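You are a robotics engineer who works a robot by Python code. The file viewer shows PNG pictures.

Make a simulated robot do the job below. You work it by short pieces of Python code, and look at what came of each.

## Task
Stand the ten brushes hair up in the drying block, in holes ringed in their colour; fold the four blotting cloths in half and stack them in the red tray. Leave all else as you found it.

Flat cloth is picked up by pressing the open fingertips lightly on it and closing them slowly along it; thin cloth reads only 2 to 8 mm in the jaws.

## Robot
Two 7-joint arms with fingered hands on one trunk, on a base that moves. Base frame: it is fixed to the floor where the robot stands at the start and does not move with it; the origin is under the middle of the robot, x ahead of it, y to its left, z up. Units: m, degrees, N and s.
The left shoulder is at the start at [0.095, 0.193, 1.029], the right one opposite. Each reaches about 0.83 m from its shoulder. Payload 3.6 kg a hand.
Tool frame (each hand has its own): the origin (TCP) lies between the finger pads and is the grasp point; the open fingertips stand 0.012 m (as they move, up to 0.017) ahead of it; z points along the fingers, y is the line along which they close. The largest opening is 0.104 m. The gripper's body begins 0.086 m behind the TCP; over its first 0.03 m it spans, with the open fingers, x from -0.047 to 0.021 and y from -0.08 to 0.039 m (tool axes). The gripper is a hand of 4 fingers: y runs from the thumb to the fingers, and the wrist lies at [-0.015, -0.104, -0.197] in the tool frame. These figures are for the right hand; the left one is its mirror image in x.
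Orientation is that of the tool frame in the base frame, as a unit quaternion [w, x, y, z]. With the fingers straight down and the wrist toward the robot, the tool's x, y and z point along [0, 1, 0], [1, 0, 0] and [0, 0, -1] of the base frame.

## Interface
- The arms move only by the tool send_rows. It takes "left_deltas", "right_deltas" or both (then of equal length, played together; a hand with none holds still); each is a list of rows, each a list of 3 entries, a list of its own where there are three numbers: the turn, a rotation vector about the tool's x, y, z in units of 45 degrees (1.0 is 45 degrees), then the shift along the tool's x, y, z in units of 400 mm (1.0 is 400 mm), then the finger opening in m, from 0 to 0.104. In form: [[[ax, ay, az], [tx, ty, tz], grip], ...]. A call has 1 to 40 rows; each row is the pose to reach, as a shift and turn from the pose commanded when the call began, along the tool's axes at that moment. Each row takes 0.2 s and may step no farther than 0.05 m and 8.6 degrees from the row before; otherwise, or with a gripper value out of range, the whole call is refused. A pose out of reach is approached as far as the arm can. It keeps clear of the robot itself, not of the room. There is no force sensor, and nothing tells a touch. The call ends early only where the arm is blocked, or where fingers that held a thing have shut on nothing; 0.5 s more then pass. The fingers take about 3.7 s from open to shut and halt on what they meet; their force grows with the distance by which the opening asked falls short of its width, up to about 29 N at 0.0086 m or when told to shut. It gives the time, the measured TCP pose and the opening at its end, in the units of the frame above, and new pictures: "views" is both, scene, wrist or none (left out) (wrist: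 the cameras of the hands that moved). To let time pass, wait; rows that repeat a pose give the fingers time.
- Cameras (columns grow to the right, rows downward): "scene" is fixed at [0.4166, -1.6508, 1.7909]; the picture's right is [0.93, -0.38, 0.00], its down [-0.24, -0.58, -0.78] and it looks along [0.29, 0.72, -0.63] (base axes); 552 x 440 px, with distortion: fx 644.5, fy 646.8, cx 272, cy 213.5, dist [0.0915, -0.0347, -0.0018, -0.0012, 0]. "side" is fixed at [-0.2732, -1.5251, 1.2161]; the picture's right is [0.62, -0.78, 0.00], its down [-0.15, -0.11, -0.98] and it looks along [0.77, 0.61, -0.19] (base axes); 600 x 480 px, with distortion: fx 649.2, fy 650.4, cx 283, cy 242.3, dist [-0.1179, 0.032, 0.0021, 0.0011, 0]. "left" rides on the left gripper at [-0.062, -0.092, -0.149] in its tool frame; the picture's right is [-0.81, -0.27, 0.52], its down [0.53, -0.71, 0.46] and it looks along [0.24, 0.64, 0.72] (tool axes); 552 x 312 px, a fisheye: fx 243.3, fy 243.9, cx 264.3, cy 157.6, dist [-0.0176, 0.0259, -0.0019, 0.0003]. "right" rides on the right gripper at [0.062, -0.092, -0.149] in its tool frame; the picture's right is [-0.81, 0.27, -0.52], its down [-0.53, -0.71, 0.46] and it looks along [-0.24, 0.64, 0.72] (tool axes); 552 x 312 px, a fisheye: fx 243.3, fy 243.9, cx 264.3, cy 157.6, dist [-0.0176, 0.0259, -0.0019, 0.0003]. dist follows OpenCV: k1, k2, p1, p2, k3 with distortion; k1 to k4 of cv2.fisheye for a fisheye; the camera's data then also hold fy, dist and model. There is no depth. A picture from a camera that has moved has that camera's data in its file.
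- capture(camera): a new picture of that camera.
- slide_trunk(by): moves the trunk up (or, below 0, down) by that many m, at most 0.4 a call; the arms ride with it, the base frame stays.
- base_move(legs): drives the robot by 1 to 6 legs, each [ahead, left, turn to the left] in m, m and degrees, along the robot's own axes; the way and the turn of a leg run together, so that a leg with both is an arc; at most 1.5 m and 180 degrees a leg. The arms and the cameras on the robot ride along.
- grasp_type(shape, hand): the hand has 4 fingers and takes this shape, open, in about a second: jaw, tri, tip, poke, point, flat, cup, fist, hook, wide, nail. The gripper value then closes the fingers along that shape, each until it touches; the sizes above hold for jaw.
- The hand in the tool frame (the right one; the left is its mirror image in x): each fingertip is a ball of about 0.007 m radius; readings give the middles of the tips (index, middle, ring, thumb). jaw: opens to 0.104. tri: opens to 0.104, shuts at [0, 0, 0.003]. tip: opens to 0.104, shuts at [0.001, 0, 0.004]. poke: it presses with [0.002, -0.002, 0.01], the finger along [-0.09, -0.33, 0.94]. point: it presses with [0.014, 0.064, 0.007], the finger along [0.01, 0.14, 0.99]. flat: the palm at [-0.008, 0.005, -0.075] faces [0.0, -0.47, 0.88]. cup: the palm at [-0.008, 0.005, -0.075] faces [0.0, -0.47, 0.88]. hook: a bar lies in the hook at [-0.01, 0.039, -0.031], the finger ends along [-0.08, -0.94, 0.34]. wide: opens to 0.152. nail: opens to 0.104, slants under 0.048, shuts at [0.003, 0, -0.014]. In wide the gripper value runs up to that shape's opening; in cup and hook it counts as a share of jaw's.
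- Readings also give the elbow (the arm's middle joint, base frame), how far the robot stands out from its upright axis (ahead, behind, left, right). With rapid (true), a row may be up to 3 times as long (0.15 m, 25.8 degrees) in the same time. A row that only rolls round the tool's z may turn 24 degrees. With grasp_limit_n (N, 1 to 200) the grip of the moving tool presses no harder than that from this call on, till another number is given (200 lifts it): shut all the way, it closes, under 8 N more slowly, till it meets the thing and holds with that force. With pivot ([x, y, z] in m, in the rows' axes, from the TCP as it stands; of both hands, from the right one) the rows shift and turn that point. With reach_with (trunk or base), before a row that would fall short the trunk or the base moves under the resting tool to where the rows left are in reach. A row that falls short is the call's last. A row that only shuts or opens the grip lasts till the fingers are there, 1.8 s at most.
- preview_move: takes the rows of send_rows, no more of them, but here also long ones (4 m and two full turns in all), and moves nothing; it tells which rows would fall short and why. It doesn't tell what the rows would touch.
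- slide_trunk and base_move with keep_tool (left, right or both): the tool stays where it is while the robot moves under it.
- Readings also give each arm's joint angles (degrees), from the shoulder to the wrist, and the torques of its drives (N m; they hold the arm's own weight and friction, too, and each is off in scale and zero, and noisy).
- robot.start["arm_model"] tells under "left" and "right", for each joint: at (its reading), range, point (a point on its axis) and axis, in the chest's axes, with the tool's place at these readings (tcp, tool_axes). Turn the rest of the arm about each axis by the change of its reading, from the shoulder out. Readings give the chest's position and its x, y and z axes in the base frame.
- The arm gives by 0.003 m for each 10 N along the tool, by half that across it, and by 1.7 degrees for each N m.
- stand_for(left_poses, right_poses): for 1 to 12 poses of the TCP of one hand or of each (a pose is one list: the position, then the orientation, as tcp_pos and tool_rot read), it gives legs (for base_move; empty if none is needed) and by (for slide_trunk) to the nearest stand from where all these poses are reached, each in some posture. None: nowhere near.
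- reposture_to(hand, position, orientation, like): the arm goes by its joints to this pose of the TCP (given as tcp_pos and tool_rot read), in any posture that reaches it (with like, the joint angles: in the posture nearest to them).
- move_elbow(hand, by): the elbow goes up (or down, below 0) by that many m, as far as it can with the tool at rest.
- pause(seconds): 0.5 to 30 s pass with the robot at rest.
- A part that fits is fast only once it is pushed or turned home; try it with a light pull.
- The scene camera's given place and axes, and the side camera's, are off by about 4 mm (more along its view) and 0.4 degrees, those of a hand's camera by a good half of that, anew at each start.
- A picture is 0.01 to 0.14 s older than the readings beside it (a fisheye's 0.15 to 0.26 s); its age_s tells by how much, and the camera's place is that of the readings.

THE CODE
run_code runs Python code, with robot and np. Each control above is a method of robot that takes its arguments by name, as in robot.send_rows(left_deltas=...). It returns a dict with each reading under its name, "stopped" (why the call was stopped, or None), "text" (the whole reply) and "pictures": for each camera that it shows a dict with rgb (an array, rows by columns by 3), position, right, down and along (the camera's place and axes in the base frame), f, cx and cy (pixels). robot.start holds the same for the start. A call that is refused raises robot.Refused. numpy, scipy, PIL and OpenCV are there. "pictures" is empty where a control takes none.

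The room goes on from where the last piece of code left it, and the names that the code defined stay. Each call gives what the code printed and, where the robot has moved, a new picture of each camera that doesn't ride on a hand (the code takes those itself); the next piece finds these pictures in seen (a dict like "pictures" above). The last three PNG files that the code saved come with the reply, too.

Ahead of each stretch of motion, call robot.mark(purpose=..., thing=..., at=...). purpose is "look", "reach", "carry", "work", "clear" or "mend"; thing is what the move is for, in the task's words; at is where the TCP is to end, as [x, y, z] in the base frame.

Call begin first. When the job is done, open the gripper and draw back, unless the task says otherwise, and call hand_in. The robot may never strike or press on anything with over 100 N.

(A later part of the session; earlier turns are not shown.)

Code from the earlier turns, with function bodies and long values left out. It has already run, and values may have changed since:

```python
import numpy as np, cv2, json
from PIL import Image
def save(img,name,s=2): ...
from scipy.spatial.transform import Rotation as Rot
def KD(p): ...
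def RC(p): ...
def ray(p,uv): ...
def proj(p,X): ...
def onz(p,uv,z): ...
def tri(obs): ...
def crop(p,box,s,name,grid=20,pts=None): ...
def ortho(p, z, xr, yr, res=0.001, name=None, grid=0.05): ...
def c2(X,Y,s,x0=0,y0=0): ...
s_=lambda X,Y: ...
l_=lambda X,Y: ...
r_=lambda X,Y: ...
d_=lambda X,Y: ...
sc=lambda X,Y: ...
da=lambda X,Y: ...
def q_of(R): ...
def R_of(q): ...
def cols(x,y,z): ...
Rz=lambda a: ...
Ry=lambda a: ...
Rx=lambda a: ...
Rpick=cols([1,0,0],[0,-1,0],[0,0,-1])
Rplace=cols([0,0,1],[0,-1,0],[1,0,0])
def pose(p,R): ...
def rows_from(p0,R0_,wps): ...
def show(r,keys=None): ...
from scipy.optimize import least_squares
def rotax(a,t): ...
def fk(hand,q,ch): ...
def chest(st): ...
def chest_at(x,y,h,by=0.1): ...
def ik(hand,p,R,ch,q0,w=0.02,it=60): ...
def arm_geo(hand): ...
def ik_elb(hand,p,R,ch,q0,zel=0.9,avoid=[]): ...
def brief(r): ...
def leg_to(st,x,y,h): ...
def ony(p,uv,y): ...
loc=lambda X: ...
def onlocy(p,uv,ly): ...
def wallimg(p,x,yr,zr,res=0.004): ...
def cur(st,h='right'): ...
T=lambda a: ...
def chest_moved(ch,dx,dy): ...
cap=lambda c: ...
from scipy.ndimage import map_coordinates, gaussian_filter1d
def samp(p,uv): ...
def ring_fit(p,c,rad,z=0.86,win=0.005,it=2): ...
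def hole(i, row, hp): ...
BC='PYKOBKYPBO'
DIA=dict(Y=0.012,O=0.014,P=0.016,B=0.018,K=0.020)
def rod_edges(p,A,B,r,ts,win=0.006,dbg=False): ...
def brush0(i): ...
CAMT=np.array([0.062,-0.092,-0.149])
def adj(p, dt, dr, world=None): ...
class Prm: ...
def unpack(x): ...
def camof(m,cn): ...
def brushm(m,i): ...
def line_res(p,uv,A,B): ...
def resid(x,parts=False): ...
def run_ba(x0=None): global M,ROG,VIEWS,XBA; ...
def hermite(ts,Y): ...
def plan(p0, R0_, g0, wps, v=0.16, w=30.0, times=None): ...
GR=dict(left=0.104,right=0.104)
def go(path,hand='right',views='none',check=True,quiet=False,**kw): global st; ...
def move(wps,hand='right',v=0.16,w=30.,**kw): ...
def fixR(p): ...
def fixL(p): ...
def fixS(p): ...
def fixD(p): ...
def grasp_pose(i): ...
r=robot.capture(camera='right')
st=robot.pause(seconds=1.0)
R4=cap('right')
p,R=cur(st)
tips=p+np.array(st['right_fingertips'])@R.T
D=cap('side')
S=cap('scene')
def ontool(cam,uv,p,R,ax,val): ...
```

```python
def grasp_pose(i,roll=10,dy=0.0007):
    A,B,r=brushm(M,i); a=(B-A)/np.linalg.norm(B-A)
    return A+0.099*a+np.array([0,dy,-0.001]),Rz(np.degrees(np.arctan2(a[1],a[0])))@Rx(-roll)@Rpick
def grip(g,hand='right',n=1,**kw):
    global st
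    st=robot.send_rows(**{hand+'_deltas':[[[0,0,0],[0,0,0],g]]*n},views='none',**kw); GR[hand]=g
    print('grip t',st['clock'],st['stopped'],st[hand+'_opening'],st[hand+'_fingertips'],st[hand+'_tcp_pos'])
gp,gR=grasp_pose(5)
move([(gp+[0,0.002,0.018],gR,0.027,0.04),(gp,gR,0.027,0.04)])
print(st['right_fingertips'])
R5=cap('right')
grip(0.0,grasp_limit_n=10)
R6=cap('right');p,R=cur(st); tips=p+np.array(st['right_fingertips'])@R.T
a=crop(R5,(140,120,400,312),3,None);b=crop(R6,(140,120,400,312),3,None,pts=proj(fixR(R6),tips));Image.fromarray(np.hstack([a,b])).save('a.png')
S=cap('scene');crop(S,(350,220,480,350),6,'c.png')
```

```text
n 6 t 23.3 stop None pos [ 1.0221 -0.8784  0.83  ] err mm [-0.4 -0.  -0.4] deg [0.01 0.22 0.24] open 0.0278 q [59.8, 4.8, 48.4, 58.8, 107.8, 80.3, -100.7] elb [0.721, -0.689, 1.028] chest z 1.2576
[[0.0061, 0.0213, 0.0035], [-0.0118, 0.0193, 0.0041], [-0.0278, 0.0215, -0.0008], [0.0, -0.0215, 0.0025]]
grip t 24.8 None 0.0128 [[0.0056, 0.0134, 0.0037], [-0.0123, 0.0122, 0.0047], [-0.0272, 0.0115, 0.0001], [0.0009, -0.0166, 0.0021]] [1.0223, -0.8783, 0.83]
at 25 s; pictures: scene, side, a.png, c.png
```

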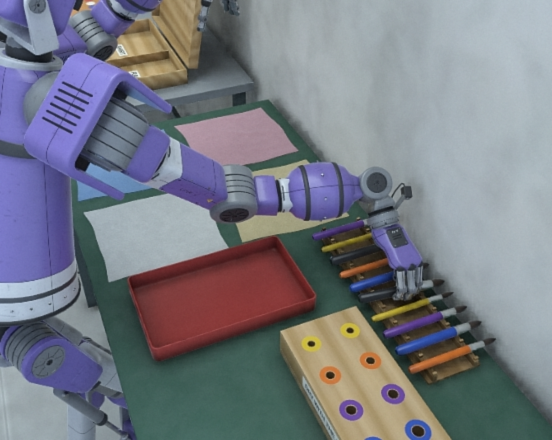

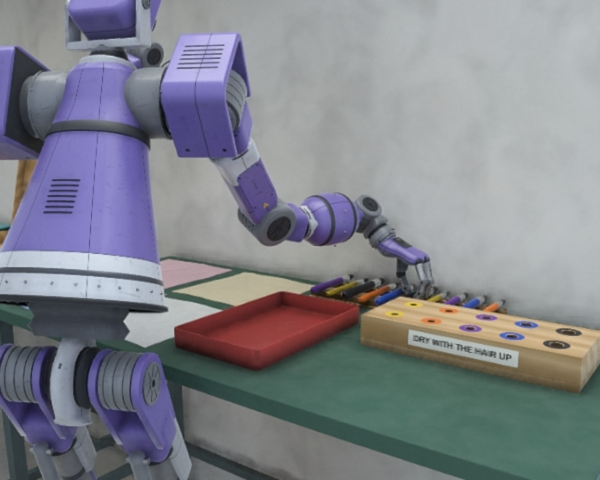

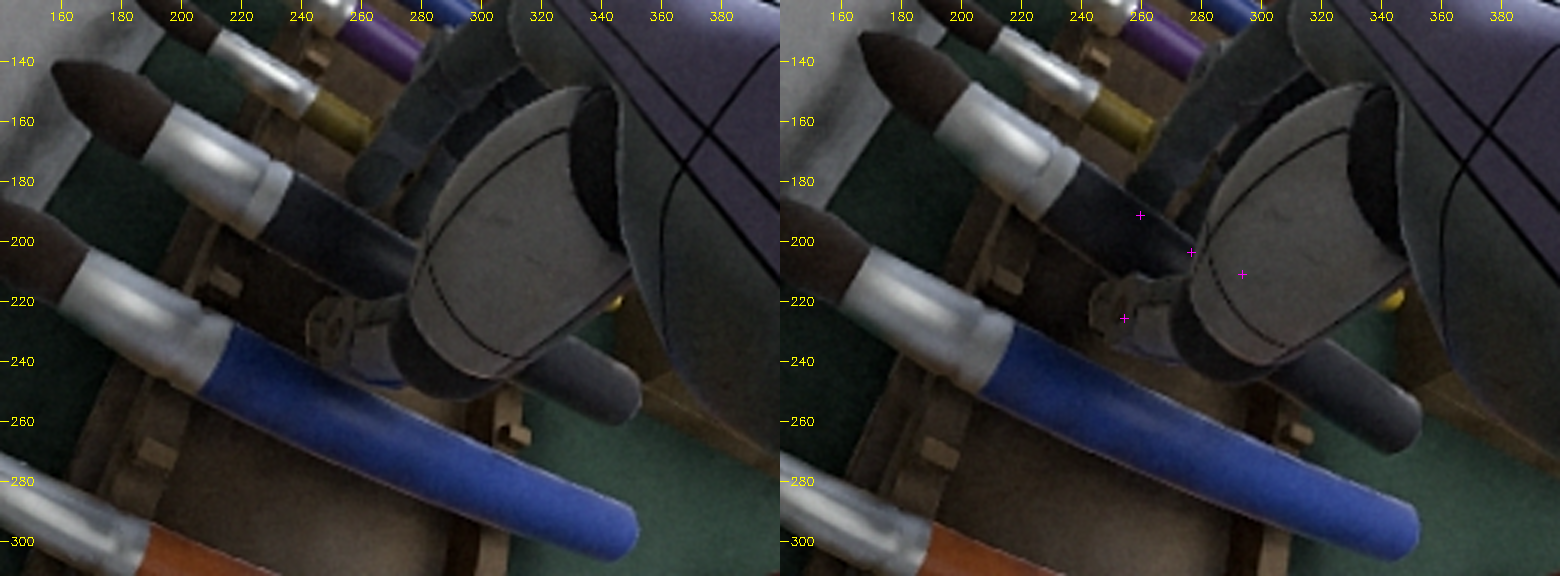

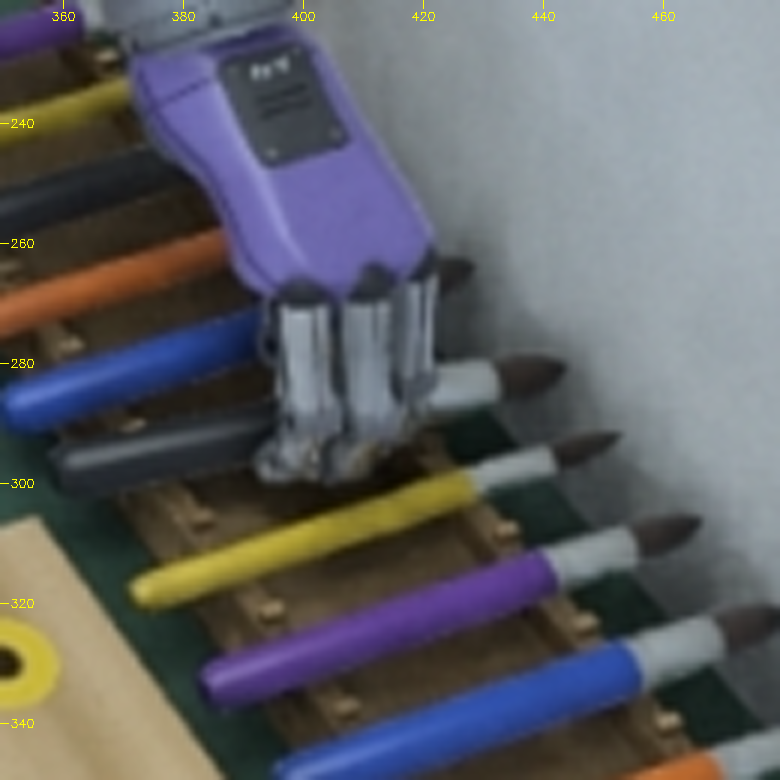

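```python
def rod_edges2(p,E,a,stations,win):
    out=[]
    for s,r in stations:
        o=rod_edges(p,E,E+a,r,[s],win=win)
        if o: out.append(o[0]+(r,))
    return out
def brush_stations(r):
    return [(s,r) for s in np.arange(0.008,0.126,0.006)]+[(s,r*(0.97-0.17*(s-0.135)/0.025)) for s in (0.138,0.144,0.150,0.156)]+[(s,r*0.85) for s in (0.164,0.169)]+[(0.176,r*0.68)]
def hand_spheres(g):
    S_=[]
    def seg(a,b,ra,rb,n=4):
        for t in np.linspace(0,1,n): S_.append(np.r_[np.array(a)*(1-t)+np.array(b)*t,ra*(1-t)+rb*t])
    h=g/2
    for x,xb in ((0.006,0.012),(-0.011,-0.011),(-0.028,-0.034)):
        dip=(x,min(h+0.021,0.062),-0.011); pip=((x+xb)/2,min(0.04+0.35*h,0.062),-0.037)
        seg((x,h+0.007,0.004),dip,.008,.009,3); seg(dip,pip,.009,.011); seg(pip,(xb,0.033,-0.085),.010,.012,5)
    seg((0,-h-0.007,0.003),(0,-0.016-0.8*h,-0.02),.008,.012); seg((0,-0.016-0.8*h,-0.02),(0,-0.026-0.5*h,-0.052),.011,.013); seg((0,-0.026-0.5*h,-0.052),(-0.003,-0.035,-0.09),.014,.018)
    for x in (0.006,-0.012,-0.029): seg((x,0.025,-0.09),(x*0.7-0.004,-0.035,-0.112),.016,.022,5)
    seg((-0.015,-0.052,-0.128),(-0.015,-0.071,-0.153),.038,.038,2); S_.append(np.r_[-0.015,-0.104,-0.197,0.055]); S_.append(np.r_[0.063,-0.095,-0.156,0.016])
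    return np.array(S_)
def occluded(cam,X,p,R,g):
    Sp=hand_spheres(g); C=p+Sp[:,:3]@R.T; o=cam['position']; d=X-o; L=np.linalg.norm(d); d=d/L
    t=(C-o)@d; dist=np.linalg.norm(C-o-t[:,None]*d,axis=1)
    m=(t>0.03)&(t<L+0.005)
    return (dist[m]-Sp[m,3]).min() if m.any() else 1
def axial_edge(cam,E,a,s0,r,win=0.006,front=True):
    # colour step along the axis, on the surface line that faces the camera
    X=E+s0*a; v=cam['position']-X; n=v-(v@a)*a; n/=np.linalg.norm(n); b=np.cross(a,n)
    ss=s0+np.arange(-win,win,0.0001); G=[]
    for th in (-0.5,-0.25,0,0.25,0.5): G.append(E+ss[:,None]*a+r*(np.cos(th)*n+np.sin(th)*b))
    val=samp(cam,proj(cam,np.concatenate(G)).reshape(5,-1,2)).mean(0); pix=np.linalg.norm(v)/cam['f']
    g=np.linalg.norm(gaussian_filter1d(val,0.6*pix/0.0001,axis=0,order=1,mode='nearest'),axis=1); gg=np.maximum(g-0.7*g.max(),0)
    s=(gg*ss).sum()/gg.sum(); return proj(cam,E+s*a+r*n)[0],n
def fit_brush(cams,E0,a0,r,p=None,R=None,g=0.015,wins=(0.009,0.004,0.002),prior=(0.003,4.),smin=0.0,verbose=True):
    E,a=np.array(E0,float),np.array(a0,float)/np.linalg.norm(a0); u=np.cross(a,[0.3,1,0.2]);u/=np.linalg.norm(u); w=np.cross(a,u); a00=a.copy(); G0=E+0.1*a
    def mk(x):
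        aa=a00+x[3]*u+x[4]*w; aa/=np.linalg.norm(aa); return G0+x[:3]-0.1*aa,aa
    x=np.zeros(5)
    for win in wins:
        obs=[];ax=[]
        for cam in cams:
            stn=[(s,rr) for s,rr in brush_stations(r) if s>=smin and (p is None or occluded(cam,E+s*a,p,R,g)>rr+0.001)]
            o=rod_edges2(cam,E,a,stn,win); o=[k for k in o if abs(k[2]-2*k[5])<0.0028]
            if len(o): obs.append((cam,np.array([k[0] for k in o])))
            if p is None or occluded(cam,E+0.13*a,p,R,g)>0.004: ax.append((cam,)+axial_edge(cam,E,a,0.13,r,win=0.005))
        def f(x,parts=False):
            Ee,aa=mk(x); out=[line_res(cam,uv,Ee,Ee+aa*0.1)/0.3 for cam,uv in obs]
            for cam,uv,n in ax:
                q=proj(cam,[Ee+0.13*aa+r*n,Ee+0.131*aa+r*n]); d=(q[1]-q[0])/np.linalg.norm(q[1]-q[0]); out.append([(q[0]-uv)@d/0.5])
            if parts: return out
            z=np.concatenate(out); return np.r_[np.sign(z)*np.sqrt(2*np.log1p(z**2/2)),x[:3]/prior[0],x[3:]/np.radians(prior[1])]
        x=least_squares(f,x,x_scale=[.001,.001,.001,.01,.01]).x; E,a=mk(x)
    if verbose: print(' fit n/res',[(len(k),round(float(np.median(np.abs(k)))*0.3,2)) for k in f(x,True)])
    return E,a
def outline(cam,E,a,r):
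    pts=[]
    for s,rr in brush_stations(r)[::2]+[(0.19,0),(0,0)]:
        X=E+s*a; n=np.cross(a,X-cam['position']); n/=np.linalg.norm(n); pts+=[X+rr*n,X-rr*n]
    return proj(cam,pts)
def view(cam,E,a,r,H=560,extra=None,pad=18):
    o=outline(cam,E,a,r)
    if extra is not None: o=np.r_[o,proj(cam,extra)]
    h,w=cam['rgb'].shape[:2]; x0,y0=np.maximum(o.min(0)-pad,0).astype(int); x1,y1=np.minimum(o.max(0)+pad,[w,h]).astype(int)
    if x1<=x0+3 or y1<=y0+3: return np.zeros((H,10,3),np.uint8)
    s=H/(y1-y0); im=cv2.resize(cam['rgb'][y0:y1,x0:x1],(int((x1-x0)*s),H),interpolation=cv2.INTER_CUBIC).copy()
    for q in o: cv2.circle(im,(int((q[0]-x0+.5)*s),int((q[1]-y0+.5)*s)),1,(255,0,255),-1)
    return im
A,B,r=brushm(M,5); p,R=cur(st)
a0=R@np.array([1,0.08,0]); E,a=fit_brush([fixR(R6),fixS(S)],p+R@np.array([0,0,-0.002])-0.099*a0,a0,r,p,R)
print('world',E,a,'tool',R.T@(E-p),R.T@a,R.T@(E+0.099*a-p))
Image.fromarray(np.hstack([view(fixR(R6),E,a,r),view(fixS(S),E,a,r,H=560)[:,:900]])).save('a.png')
```

```text
fit n/res [(9, 0.2), (12, 0.31), (1, 0.01)]
world [ 0.9229 -0.869   0.8252] [ 0.9936 -0.1086  0.0303] tool [-0.0991 -0.0122  0.0031] [ 0.9909  0.1341 -0.0113] [-0.001   0.0011  0.002 ]
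at 25 s; pictures: a.png
```

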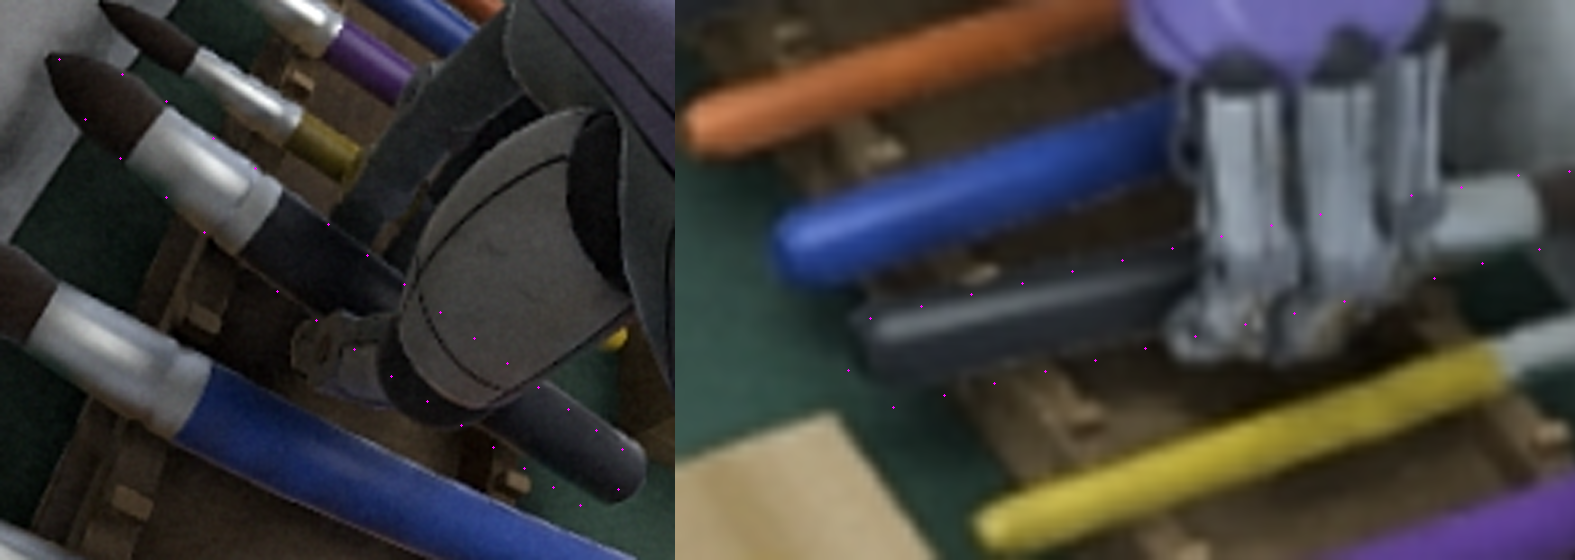

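```python
STAND_B=[]   # standing brushes (xyz of hole, radius)
def box_d(C,lo,hi):
    d=np.maximum(np.maximum(np.array(lo)-C,C-np.array(hi)),0); return np.linalg.norm(d,axis=1)
def clearance(path,held=None,skip=None,verbose=True):
    best={}
    for k,(p,R,g) in enumerate(path):
        Sp=hand_spheres(max(g,0.014)); parts=[('hand',p+Sp[:,:3]@R.T,Sp[:,3])]
        if held is not None:
            Et,at,r=held; ss=np.linspace(r*0.5,0.18,16); parts.append(('brush',p+(Et+ss[:,None]*at)@R.T,np.where(ss<0.02,r*0.5,r)))
        for nm,C,rad in parts:
            d={'block':box_d(C,[0.735,-1.31,0.7],[0.903,-0.908,0.8615])-rad,'tray':box_d(C,[0.50,-0.85,0.7],[0.845,-0.635,0.841])-rad}
            if nm=='hand': d['wall']=1.112-C[:,0]-rad
            for j,(h,r) in enumerate(STAND_B):
                d['st%d'%j]=np.hypot(np.linalg.norm(C[:,:2]-h[:2],axis=1),np.maximum(C[:,2]-1.005,0))-r-0.002-rad
            for kk,v in d.items():
                key=nm+'-'+kk
                if key not in best or v.min()<best[key][0]: best[key]=(v.min(),k)
    if verbose: print(' clear mm:',{k:(int(round(v[0]*1000)),v[1]) for k,v in best.items() if v[0]<0.03})
    return best
def R_upright(at,yaw):
    # tool orientation that makes tool-frame direction at vertical, with the tool z at azimuth yaw
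    at=np.array(at)/np.linalg.norm(at); z=np.array([0,0,1.])-at[2]*at; z/=np.linalg.norm(z); y=np.cross(z,at)
    return Rz(yaw)@Rplace@cols(at,y,z).T
def slerp(Ra,Rb,t): return Ra@Rot.from_rotvec(Rot.from_matrix(Ra.T@Rb).as_rotvec()*t).as_matrix()
at=np.array([0.996,0.09,0.0]); Et=np.array([0,-0.001,-0.002])-0.099*at
H=hole(4,1,M.hp); Rh=R_upright(at,-12); ph=H+[0,0,0.025]-Rh@Et; p,R=cur(st); print(H,ph)
wps=[(p+[-0.004,0,0.028],R,0,0.06),(np.array([0.975,-0.91,0.925]),slerp(R,Rh,0.25),0),(np.array([0.895,-1.09,0.995]),slerp(R,Rh,0.72),0),(ph,Rh,0)]
path=plan(p,R,0,wps); print(len(path)); clearance(path,(Et,at,0.01))
robot.mark(purpose="carry",thing="black brush",at=[float(a) for a in ph])
go(path); print(st['right_fingertips'])
Rr_=cap('right');D=cap('side');S=cap('scene'); p,R=cur(st)
E,a=fit_brush([fixR(Rr_),fixD(D),fixS(S)],p+R@Et,R@at,0.01,p,R)
print('world',E,a,'tool',R.T@(E-p),R.T@a,R.T@(E+0.099*a-p))
Image.fromarray(np.hstack([view(c,E,a,0.01,extra=[H]) for c in (fixR(Rr_),fixD(D),fixS(S))])).save('a.png')
```

```text
[ 0.8614 -1.2584  0.8613] [ 0.8631 -1.2598  0.9854]
20
 clear mm: {'hand-wall': (13, 0), 'brush-block': (23, 5)}
n 20 t 29.2 stop None pos [ 0.8619 -1.2589  0.9864] err mm [-1.2  0.9  1. ] deg [-0.21  0.05 -0.03] open 0.0152 q [3.3, 17.2, 79.3, 79.9, 139.2, 0.8, -34.4] elb [0.504, -0.896, 0.971] chest z 1.257
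[[0.0057, 0.0129, 0.0031], [-0.0114, 0.0127, 0.0041], [-0.0272, 0.0115, 0.0001], [-0.0004, -0.0171, 0.0022]]
 fit n/res [(9, 0.05), (10, 0.18), (7, 0.6), (1, 0.02), (1, 0.16), (1, 0.24)]
world [ 0.862  -1.2588  0.8852] [ 0.0111 -0.0039  0.9999] tool [-0.1008 -0.0096  0.0001] [0.9954 0.0952 0.0116] [-0.0022 -0.0002  0.0012]
at 29 s; pictures: scene, side, a.png
```

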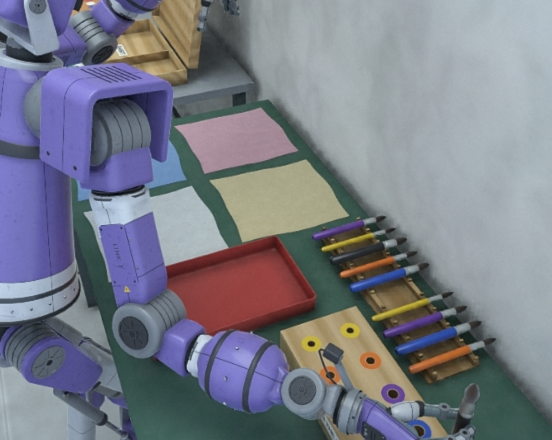

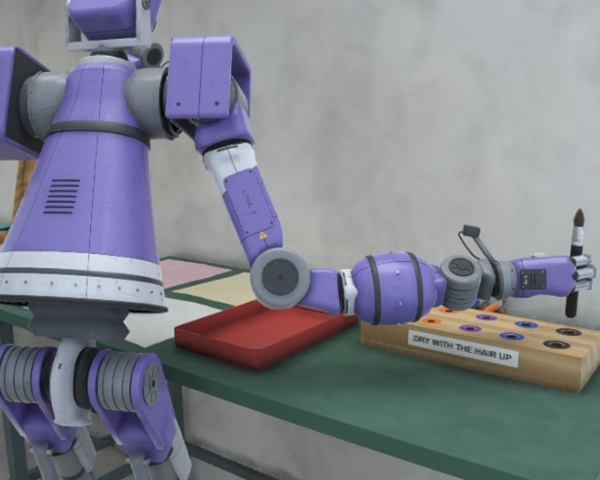

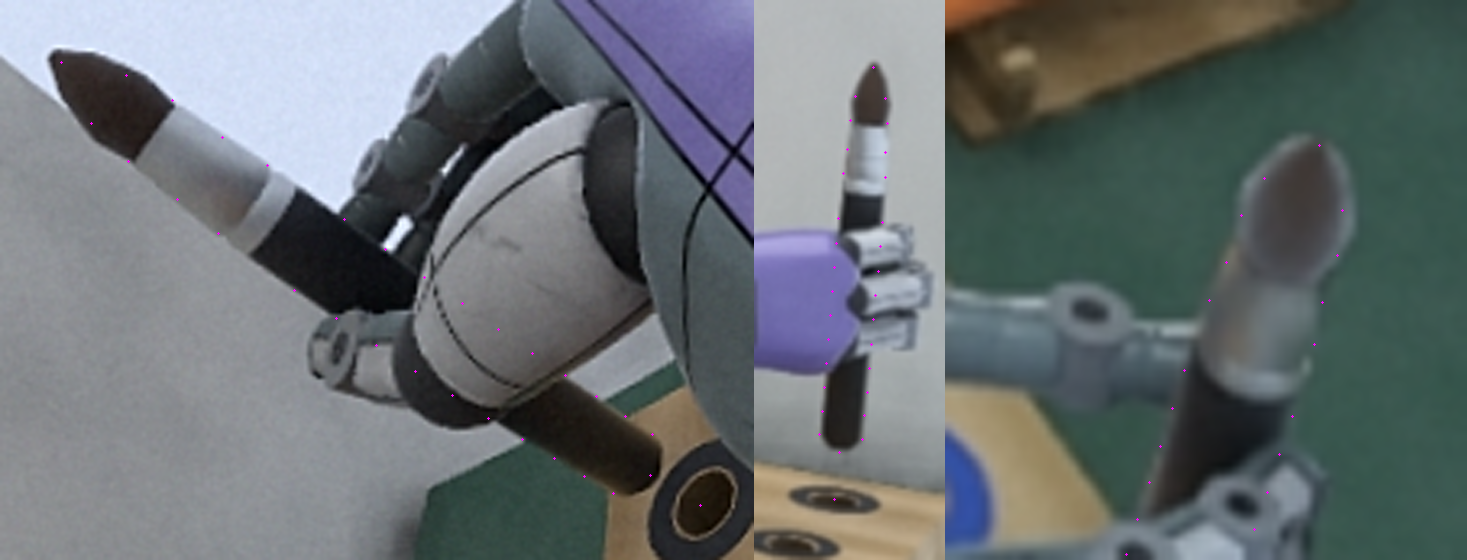

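```python
def fit_brush(cams,E0,a0,r,p=None,R=None,g=0.015,wins=(0.007,0.004,0.002),prior=(0.003,4.),smin=0.0,verbose=True,handcam=0):
    E,a=np.array(E0,float),np.array(a0,float)/np.linalg.norm(a0); u=np.cross(a,[0.3,1,0.2]);u/=np.linalg.norm(u); w=np.cross(a,u); a00=a.copy(); G0=E+0.1*a
    def mk(x):
        aa=a00+x[3]*u+x[4]*w; aa/=np.linalg.norm(aa); return G0+x[:3]-0.1*aa,aa
    x=np.zeros(5)
    for win in wins:
        obs=[];ax=[]
        for ci,cam in enumerate(cams):
            stn=[(s,r) for s in np.arange(0.007,0.126,0.004)]+[(s,r*(0.97-0.17*(s-0.135)/0.025)) for s in (0.138,0.144,0.150,0.156)]+[(s,r*0.87) for s in (0.164,0.169)]+[(0.176,r*0.75)]
            if ci==handcam and p is not None: stn=[(s,rr) for s,rr in stn if s>=smin and (s<0.037 or s>0.118)]
            else: stn=[(s,rr) for s,rr in stn if s>=smin and (p is None or occluded(cam,E+s*a,p,R,g)>rr-0.001)]
            o=rod_edges2(cam,E,a,stn,win); o=[k for k in o if abs(k[2]-2*k[5])<0.0028]
            if len(o): obs.append((cam,np.array([k[0] for k in o])))
            if p is None or ci==handcam or occluded(cam,E+0.13*a,p,R,g)>0.004:
                q=proj(cam,E+0.13*a)[0]
                if 5<q[0]<cam['rgb'].shape[1]-5 and 5<q[1]<cam['rgb'].shape[0]-5: ax.append((cam,)+axial_edge(cam,E,a,0.13,r,win=0.005))
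        def f(x,parts=False):
            Ee,aa=mk(x); out=[line_res(cam,uv,Ee,Ee+aa*0.1)/0.3 for cam,uv in obs]
            for cam,uv,n in ax:
                q=proj(cam,[Ee+0.13*aa+r*n,Ee+0.131*aa+r*n]); d=(q[1]-q[0])/np.linalg.norm(q[1]-q[0]); out.append([(q[0]-uv)@d/0.5])
            if parts: return out
            z=np.concatenate(out); return np.r_[np.sign(z)*np.sqrt(2*np.log1p(z**2/2)),x[:3]/prior[0],x[3:]/np.radians(prior[1])]
        x=least_squares(f,x,x_scale=[.001,.001,.001,.01,.01]).x; E,a=mk(x)
    if verbose: print(' fit n/res px',[(len(k),round(float(np.median(np.abs(k)))*0.3,2)) for k in f(x,True)])
    return E,a
RING=dict(Y=0.018,O=0.019,P=0.020,B=0.021,K=0.022)
def ring_fix(p,c,rad,z,win=0.004):
    # ring of known radius; robust to partial cover
    c=np.array(c[:2],float); an=np.linspace(0,2*np.pi,90,endpoint=False); u=np.stack([np.cos(an),np.sin(an)],1)
    for wn in (win,0.002):
        rs=rad+np.linspace(-wn,wn,41)
        X=c+u[:,None,:]*rs[None,:,None]; uv=proj(p,np.c_[X.reshape(-1,2),np.full(90*41,z)]).reshape(90,41,2)
        v=samp(p,uv); g=np.linalg.norm(gaussian_filter1d(v,0.0004/(wn/20),axis=1,order=1,mode='nearest'),axis=2)
        w=np.maximum(g-0.6*g.max(1,keepdims=True),0); re=(w*rs).sum(1)/np.maximum(w.sum(1),1e-9); wt=np.minimum(g.max(1)/np.median(g.max(1)),1)
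        E=c+u*re[:,None]
        s=least_squares(lambda a:np.r_[wt*(np.linalg.norm(E-a[:2],axis=1)-a[2])*1000,(a[2]-rad)*3000],[c[0],c[1],rad],loss='cauchy',f_scale=0.3)
        c=s.x[:2]
    return np.r_[c,z],s.x[2],float(np.median(np.abs(s.fun)))
H=hole(4,1,M.hp); p,R=cur(st)
for nm,c in (('R',fixR(Rr_)),('D',fixD(D))):
    o=ring_fix(c,H,0.022,H[2]); print(nm,np.round((o[0]-H)*1000,1),o[1:])
cr=fixR(Rr_); cr['position']=cr['position']+H-ring_fix(cr,H,0.022,H[2])[0]
for cams in ([cr,fixD(D)],[cr,fixD(D),fixS(S)]):
    E,a=fit_brush(cams,p+R@Et,R@at,0.01,p,R)
    print('world',E,a,'off',np.round((E-H)*1000,1),'tool',R.T@(E-p),R.T@a,R.T@(E+0.099*a-p))
crop(Rr_,(320,220,420,312),9,'a.png',pts=proj(cr,[H,E]))
```

```text
R [-1.5 -0.4  0. ] (np.float64(0.021851585919274556), 0.10796355148086356)
D [-0.4  0.   0. ] (np.float64(0.02190948430033597), 0.12980361737609522)
 fit n/res px [(17, 0.04), (13, 0.06), (1, 0.05), (1, 0.07)]
world [ 0.8633 -1.2585  0.8851] [ 0.0152 -0.0051  0.9999] off [ 1.9 -0.  23.7] tool [-0.1008 -0.0102  0.0013] [0.9953 0.0955 0.0159] [-0.0023 -0.0007  0.0028]
 fit n/res px [(17, 0.04), (13, 0.84), (9, 0.19), (1, 0.01), (1, 0.06), (1, 0.77)]
world [ 0.8635 -1.2587  0.8854] [0.0045 0.0054 1.    ] off [ 2.1 -0.2 24. ] tool [-0.1005 -0.01    0.0015] [0.9962 0.0876 0.0032] [-0.0019 -0.0014  0.0018]
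at 29 s; pictures: a.png
```

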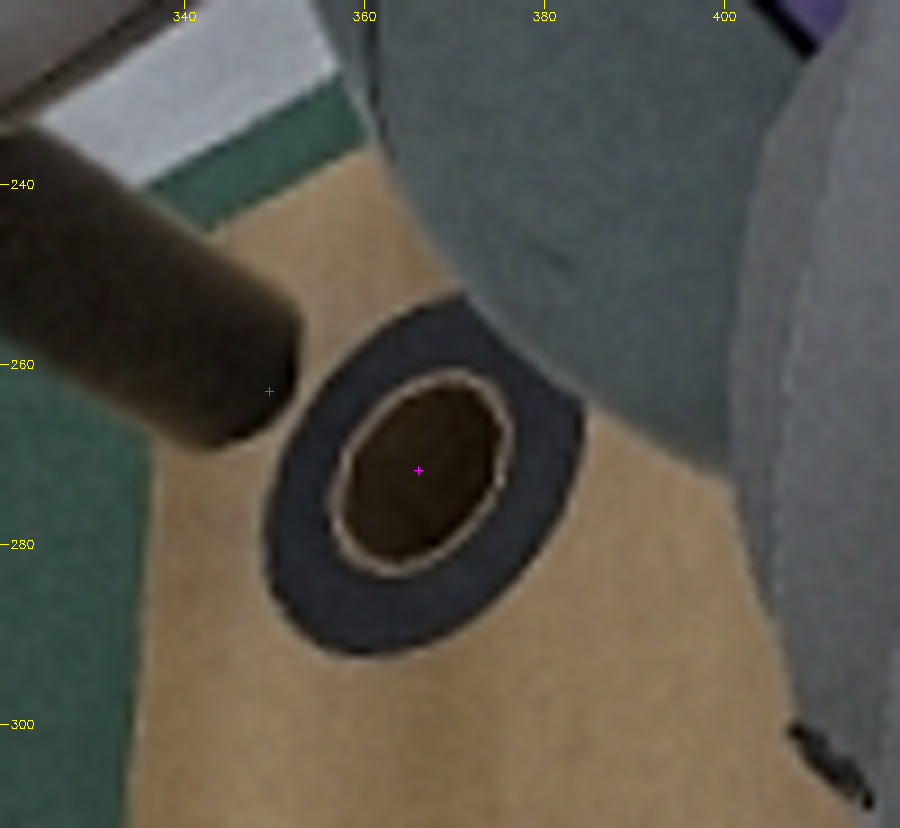

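```python
def measure(H,col,Et,at,smin=0.0,use_scene=False,name='a.png',wins=(0.007,0.004,0.002),hole_fix=True):
    global LAST
    r=DIA[col]/2; p,R=cur(st); c0=cap('right');d0=cap('side');s0=cap('scene'); cr=fixR(c0); cd=fixD(d0); cs=fixS(s0)
    o=ring_fix(cr,H,RING[col],H[2]); print(' hole in hand cam',np.round((o[0]-H)*1000,1),round(o[1],4),round(o[2],2))
    if hole_fix: cr['position']=cr['position']+H-o[0]
    cams=[cr,cd]+([cs] if use_scene else [])
    E,a=fit_brush(cams,p+R@Et,R@at,r,p,R,smin=smin,wins=wins)
    X=E+a*(H[2]-E[2])/a[2]
    print(' end-hole mm',np.round((E-H)*1000,1),'axis at hole',np.round((X-H)[:2]*1000,1),'lean deg',np.round(np.degrees(a[:2]),1),'tool',R.T@(E-p),R.T@a)
    if name: Image.fromarray(np.hstack([view(c,E,a,r,extra=[H]) for c in (cr,cd,cs)])).save(name)
    LAST=dict(cr=cr,cd=cd,cs=cs,c0=c0,d0=d0,s0=s0,E=E,a=a,p=p,R=R)
    return R.T@(E-p),R.T@a
E,a=fit_brush([cr,fixD(D)],p+R@Et,R@at,0.01,p,R); Et,at=R.T@(E-p),R.T@a
Rh=R_upright(at,-12); ph=H+[0,0,0.004]-Rh@Et
robot.mark(purpose="carry",thing="black brush",at=[float(k) for k in ph-[0,0,0.037]])
move([(ph,Rh,0,0.04)])
Et,at=measure(H,'K',Et,at,wins=(0.003,0.002),smin=0.012)
```

```text
fit n/res px [(17, 0.04), (13, 0.06), (1, 0.05), (1, 0.07)]
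n 5 t 30.5 stop None pos [ 0.8584 -1.2582  0.9671] err mm [-0.   0.1  0.5] deg [-0.13 -0.06  0.02] open 0.0152 q [8.7, 16.2, 84.0, 75.7, 136.1, -6.3, -37.4] elb [0.523, -0.88, 0.963] chest z 1.257
 hole in hand cam [-2.7  2.6  0. ] 0.0217 0.11
 fit n/res px [(15, 0.09), (11, 0.11), (1, 0.02), (1, 0.08)]
 end-hole mm [-0.3  0.   5.2] axis at hole [-0.3  0. ] lean deg [-0.9 -0.2] tool [-0.1001 -0.0102  0.0009] [0.9946 0.1039 0.0031]
at 31 s; pictures: scene, side, a.png
```

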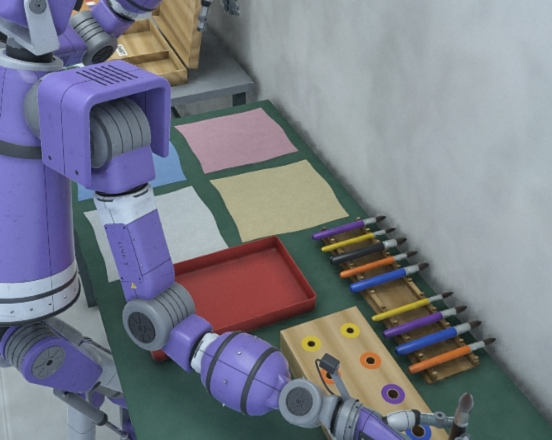

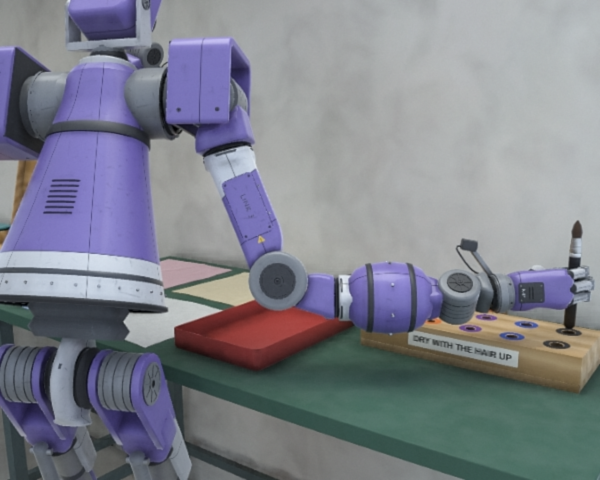

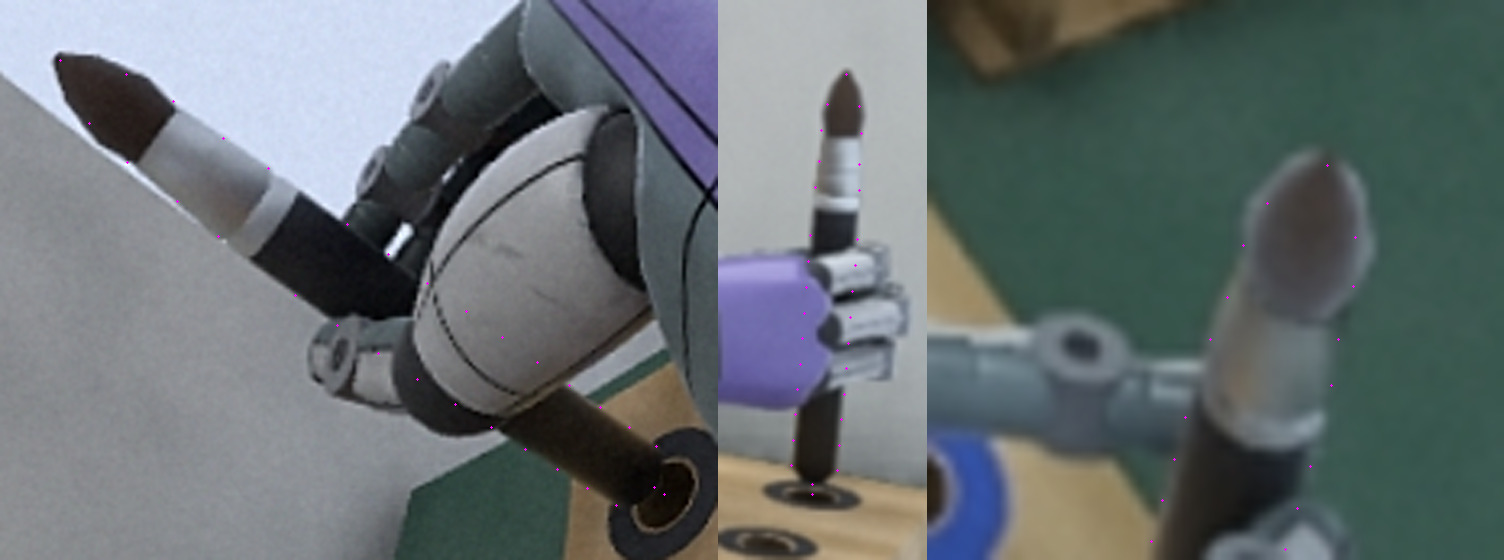

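```python
Et,at=measure(H,'K',Et,at,wins=(0.003,0.002),smin=0.012,name=None); print(LAST['c0']['age_s'],LAST['c0']['position'],cur(st)[0]+cur(st)[1]@CAMT)
```

```text
hole in hand cam [-2.7  2.6  0. ] 0.0217 0.13
 fit n/res px [(15, 0.08), (11, 0.13), (1, 0.03), (1, 0.08)]
 end-hole mm [-0.4  0.   5.2] axis at hole [-0.3  0.1] lean deg [-0.9 -0.2] tool [-0.1001 -0.0102  0.0008] [0.9946 0.1039 0.0032]
0.205 [ 0.7329 -1.1317  1.017 ] [ 0.732  -1.1316  1.0172]
at 31 s; pictures: none, as the robot has not moved
```

```python
def insert_path(H,Et,at,yaw,depth=0.033,v=0.035):
    p,R=cur(st); Rh=R_upright(at,yaw); top=H-Rh@Et
    return [(top+[0,0,0.001],Rh,0,0.025),(top-[0,0,depth],Rh,0,v)]
wps=insert_path(H,Et,at,-12); p,R=cur(st); path=plan(p,R,0,wps); clearance(path)
go(path); print(st['right_fingertips'])
Et2,at2=measure(H,'K',Et,at,wins=(0.003,0.002),smin=0.04)
```

```text
clear mm: {'hand-block': (7, 7)}
n 8 t 32.6 stop None pos [ 0.8601 -1.2581  0.929 ] err mm [-0.2 -0.2  0. ] deg [-0.07 -0.19 -0.01] open 0.0152 q [15.5, 17.2, 90.4, 66.6, 133.3, -15.8, -44.2] elb [0.553, -0.869, 0.962] chest z 1.257
[[0.0057, 0.0129, 0.0031], [-0.0114, 0.0127, 0.0041], [-0.0272, 0.0115, 0.0001], [-0.0004, -0.0171, 0.0022]]
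 hole in hand cam [-2.   1.4  0. ] 0.0218 0.12
 fit n/res px [(9, 0.09), (9, 0.05), (1, 0.06), (1, 0.18)]
 end-hole mm [  0.6  -0.1 -33.1] axis at hole [ 0.5 -0. ] lean deg [-0.2  0.1] tool [-0.1002 -0.0105  0.0012] [0.9946 0.1036 0.0021]
at 33 s; pictures: scene, side, a.png
```

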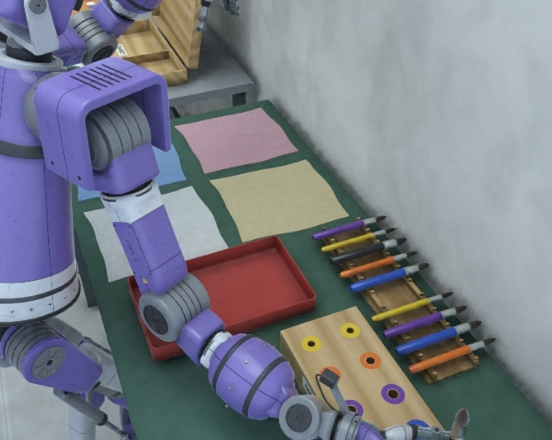

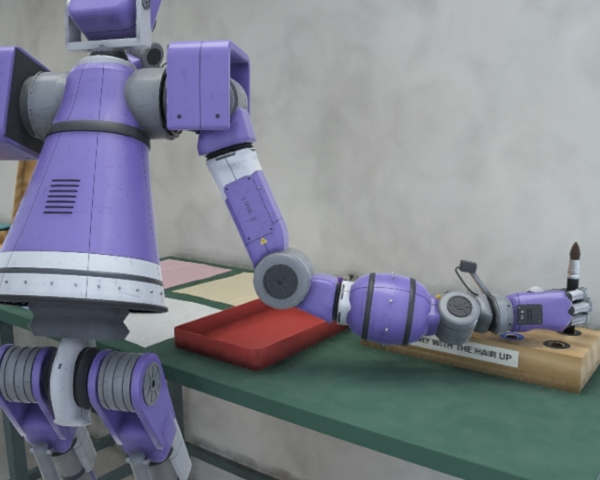

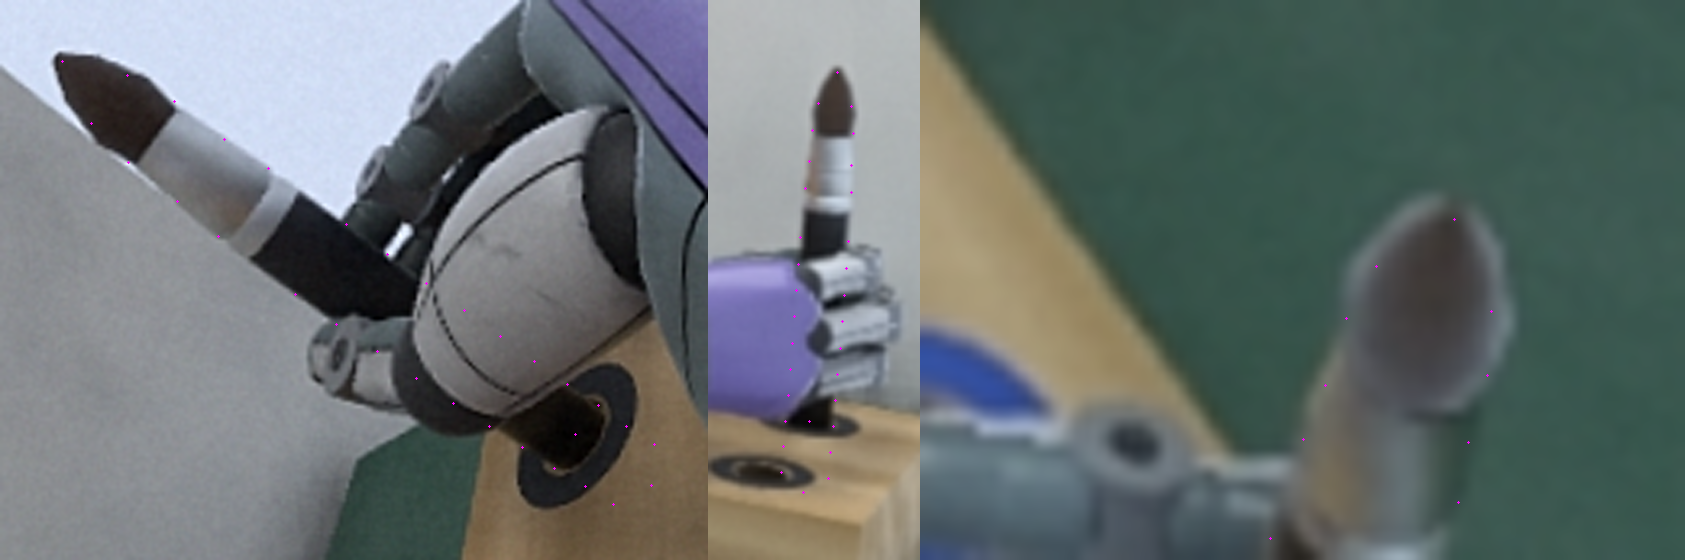

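```python
robot.mark(purpose="clear",thing="black brush",at=[float(k) for k in cur(st)[0]])
grip(0.032)
def standing(H,col,z0=-0.05,name='a.png',verbose=True):
    r=DIA[col]/2; cd=fixD(cap('side')); cs=fixS(cap('scene')); cr=fixR(cap('right'))
    E=H+[0,0,z0]; a=np.array([0,0,1.])
    if name: Image.fromarray(np.hstack([view(c,E,a,r,extra=[H]) for c in (cr,cd,cs)])).save(name)
    return cr,cd,cs
cr,cd,cs=standing(H,'K')
```

```text
grip t 33.9 None 0.032 [[0.0051, 0.0222, 0.0041], [-0.011, 0.023, 0.0037], [-0.0284, 0.0241, 0.0001], [-0.0003, -0.0247, 0.0031]] [0.8603, -1.2577, 0.9292]
at 34 s; pictures: scene, side, a.png
```

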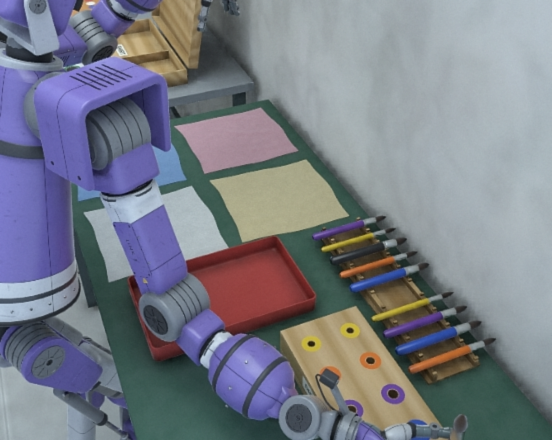

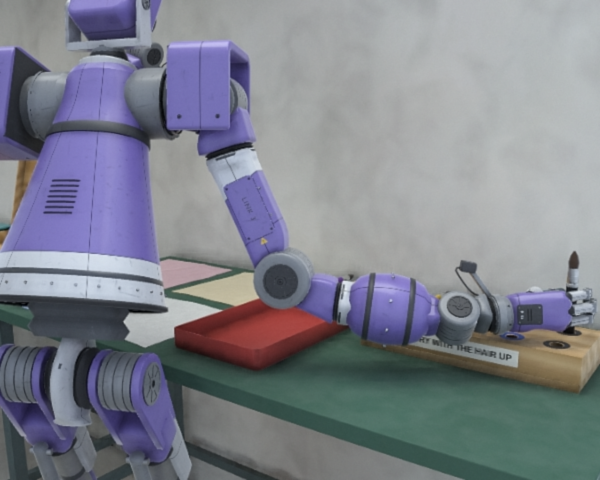

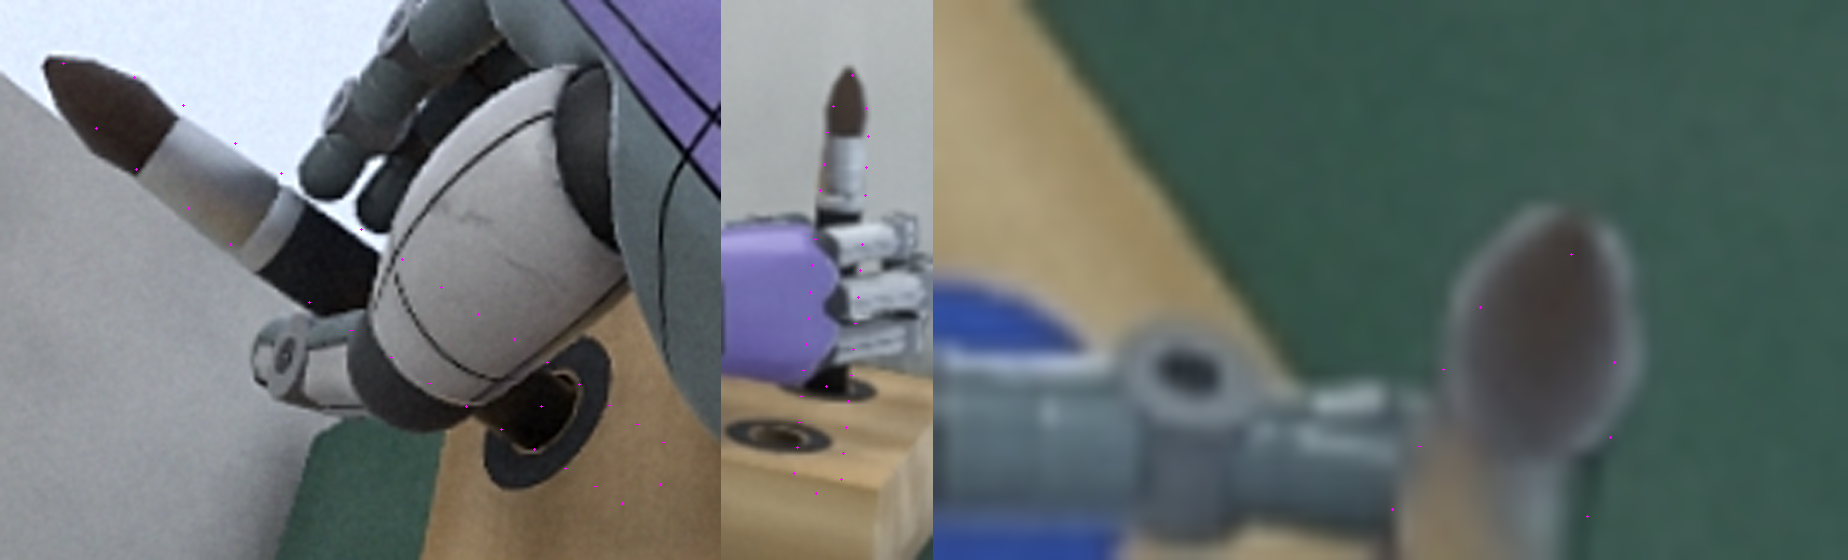

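```python
STAND_B.append((H.copy(),0.01))
def to_pick(i,roll=10,via_y=None,dry=False):
    p,R=cur(st); gp,gR=grasp_pose(i,roll); g=DIA[BC[i]]+0.007; g0=GR['right']
    z=R[:,2].copy(); z[2]=0; z/=np.linalg.norm(z)
    w1=p-0.032*z+[0,0,0.012]
    ymin=max(h[1] for h,r in STAND_B)
    y2=max(w1[1]+0.07,ymin+0.11,0.55*w1[1]+0.45*gp[1]) if via_y is None else via_y
    w2=np.array([max(w1[0]+0.03,0.84),y2,0.975])
    w3=np.array([0.975,max(gp[1]+0.01,min(y2+0.02,ymin+0.13)) if gp[1]<y2+0.05 else 0.15*y2+0.85*gp[1],0.925])
    wps=[(w1,R,g0,0.08),(w2,slerp(R,gR,0.3),g),(w3,slerp(R,gR,0.85),g),(gp+[0,0.003,0.03],gR,g,0.1),(gp,gR,g,0.05)]
    path=plan(p,R,g0,wps); print('rows',len(path)); b=clearance(path)
    if dry: return path
    assert min(v[0] for v in b.values())>0.001
    robot.mark(purpose="reach",thing=NAME[BC[i]]+" brush",at=[float(k) for k in gp])
    go(path); print(st['right_fingertips'])
NAME=dict(Y='yellow',O='orange',P='purple',B='blue',K='black')
def pick_view(i,name='b.png'):
    c=cap('right'); cr=fixR(c); A,B,r=brushm(M,i); p,R=cur(st)
    o=rod_edges(cr,A,B,r,[0.1,0.2,0.95,1.05,1.15],win=0.004); print(' brush off mm',np.round([1000*k[1] for k in o],1))
    return c
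to_pick(2)
c1=pick_view(2); grip(0.0); c2_=cap('right')
Image.fromarray(np.hstack([crop(c1,(140,110,400,312),3,None),crop(c2_,(140,110,400,312),3,None)])).save('b.png')
```

```text
rows 27
 clear mm: {'hand-block': (11, 0), 'hand-wall': (16, 23), 'hand-st0': (3, 0)}
n 27 t 39.5 stop None pos [ 1.0212 -0.7458  0.831 ] err mm [0.8 0.2 0.6] deg [ 0.24  0.1  -0.24] open 0.027 q [59.5, 8.0, 11.9, 49.9, 132.6, 101.0, -80.6] elb [0.726, -0.688, 1.034] chest z 1.2578
[[0.0061, 0.0213, 0.0034], [-0.0112, 0.0205, 0.0042], [-0.0272, 0.0214, 0.0004], [0.0004, -0.0216, 0.0027]]
 brush off mm [2.1 1.8 2.3 2.3 2.3]
grip t 41.0 None 0.0148 [[0.0058, 0.0155, 0.0047], [-0.0119, 0.014, 0.0044], [-0.028, 0.0126, 0.0], [0.0011, -0.0152, 0.003]] [1.0213, -0.746, 0.8313]
at 41 s; pictures: scene, side, b.png
```

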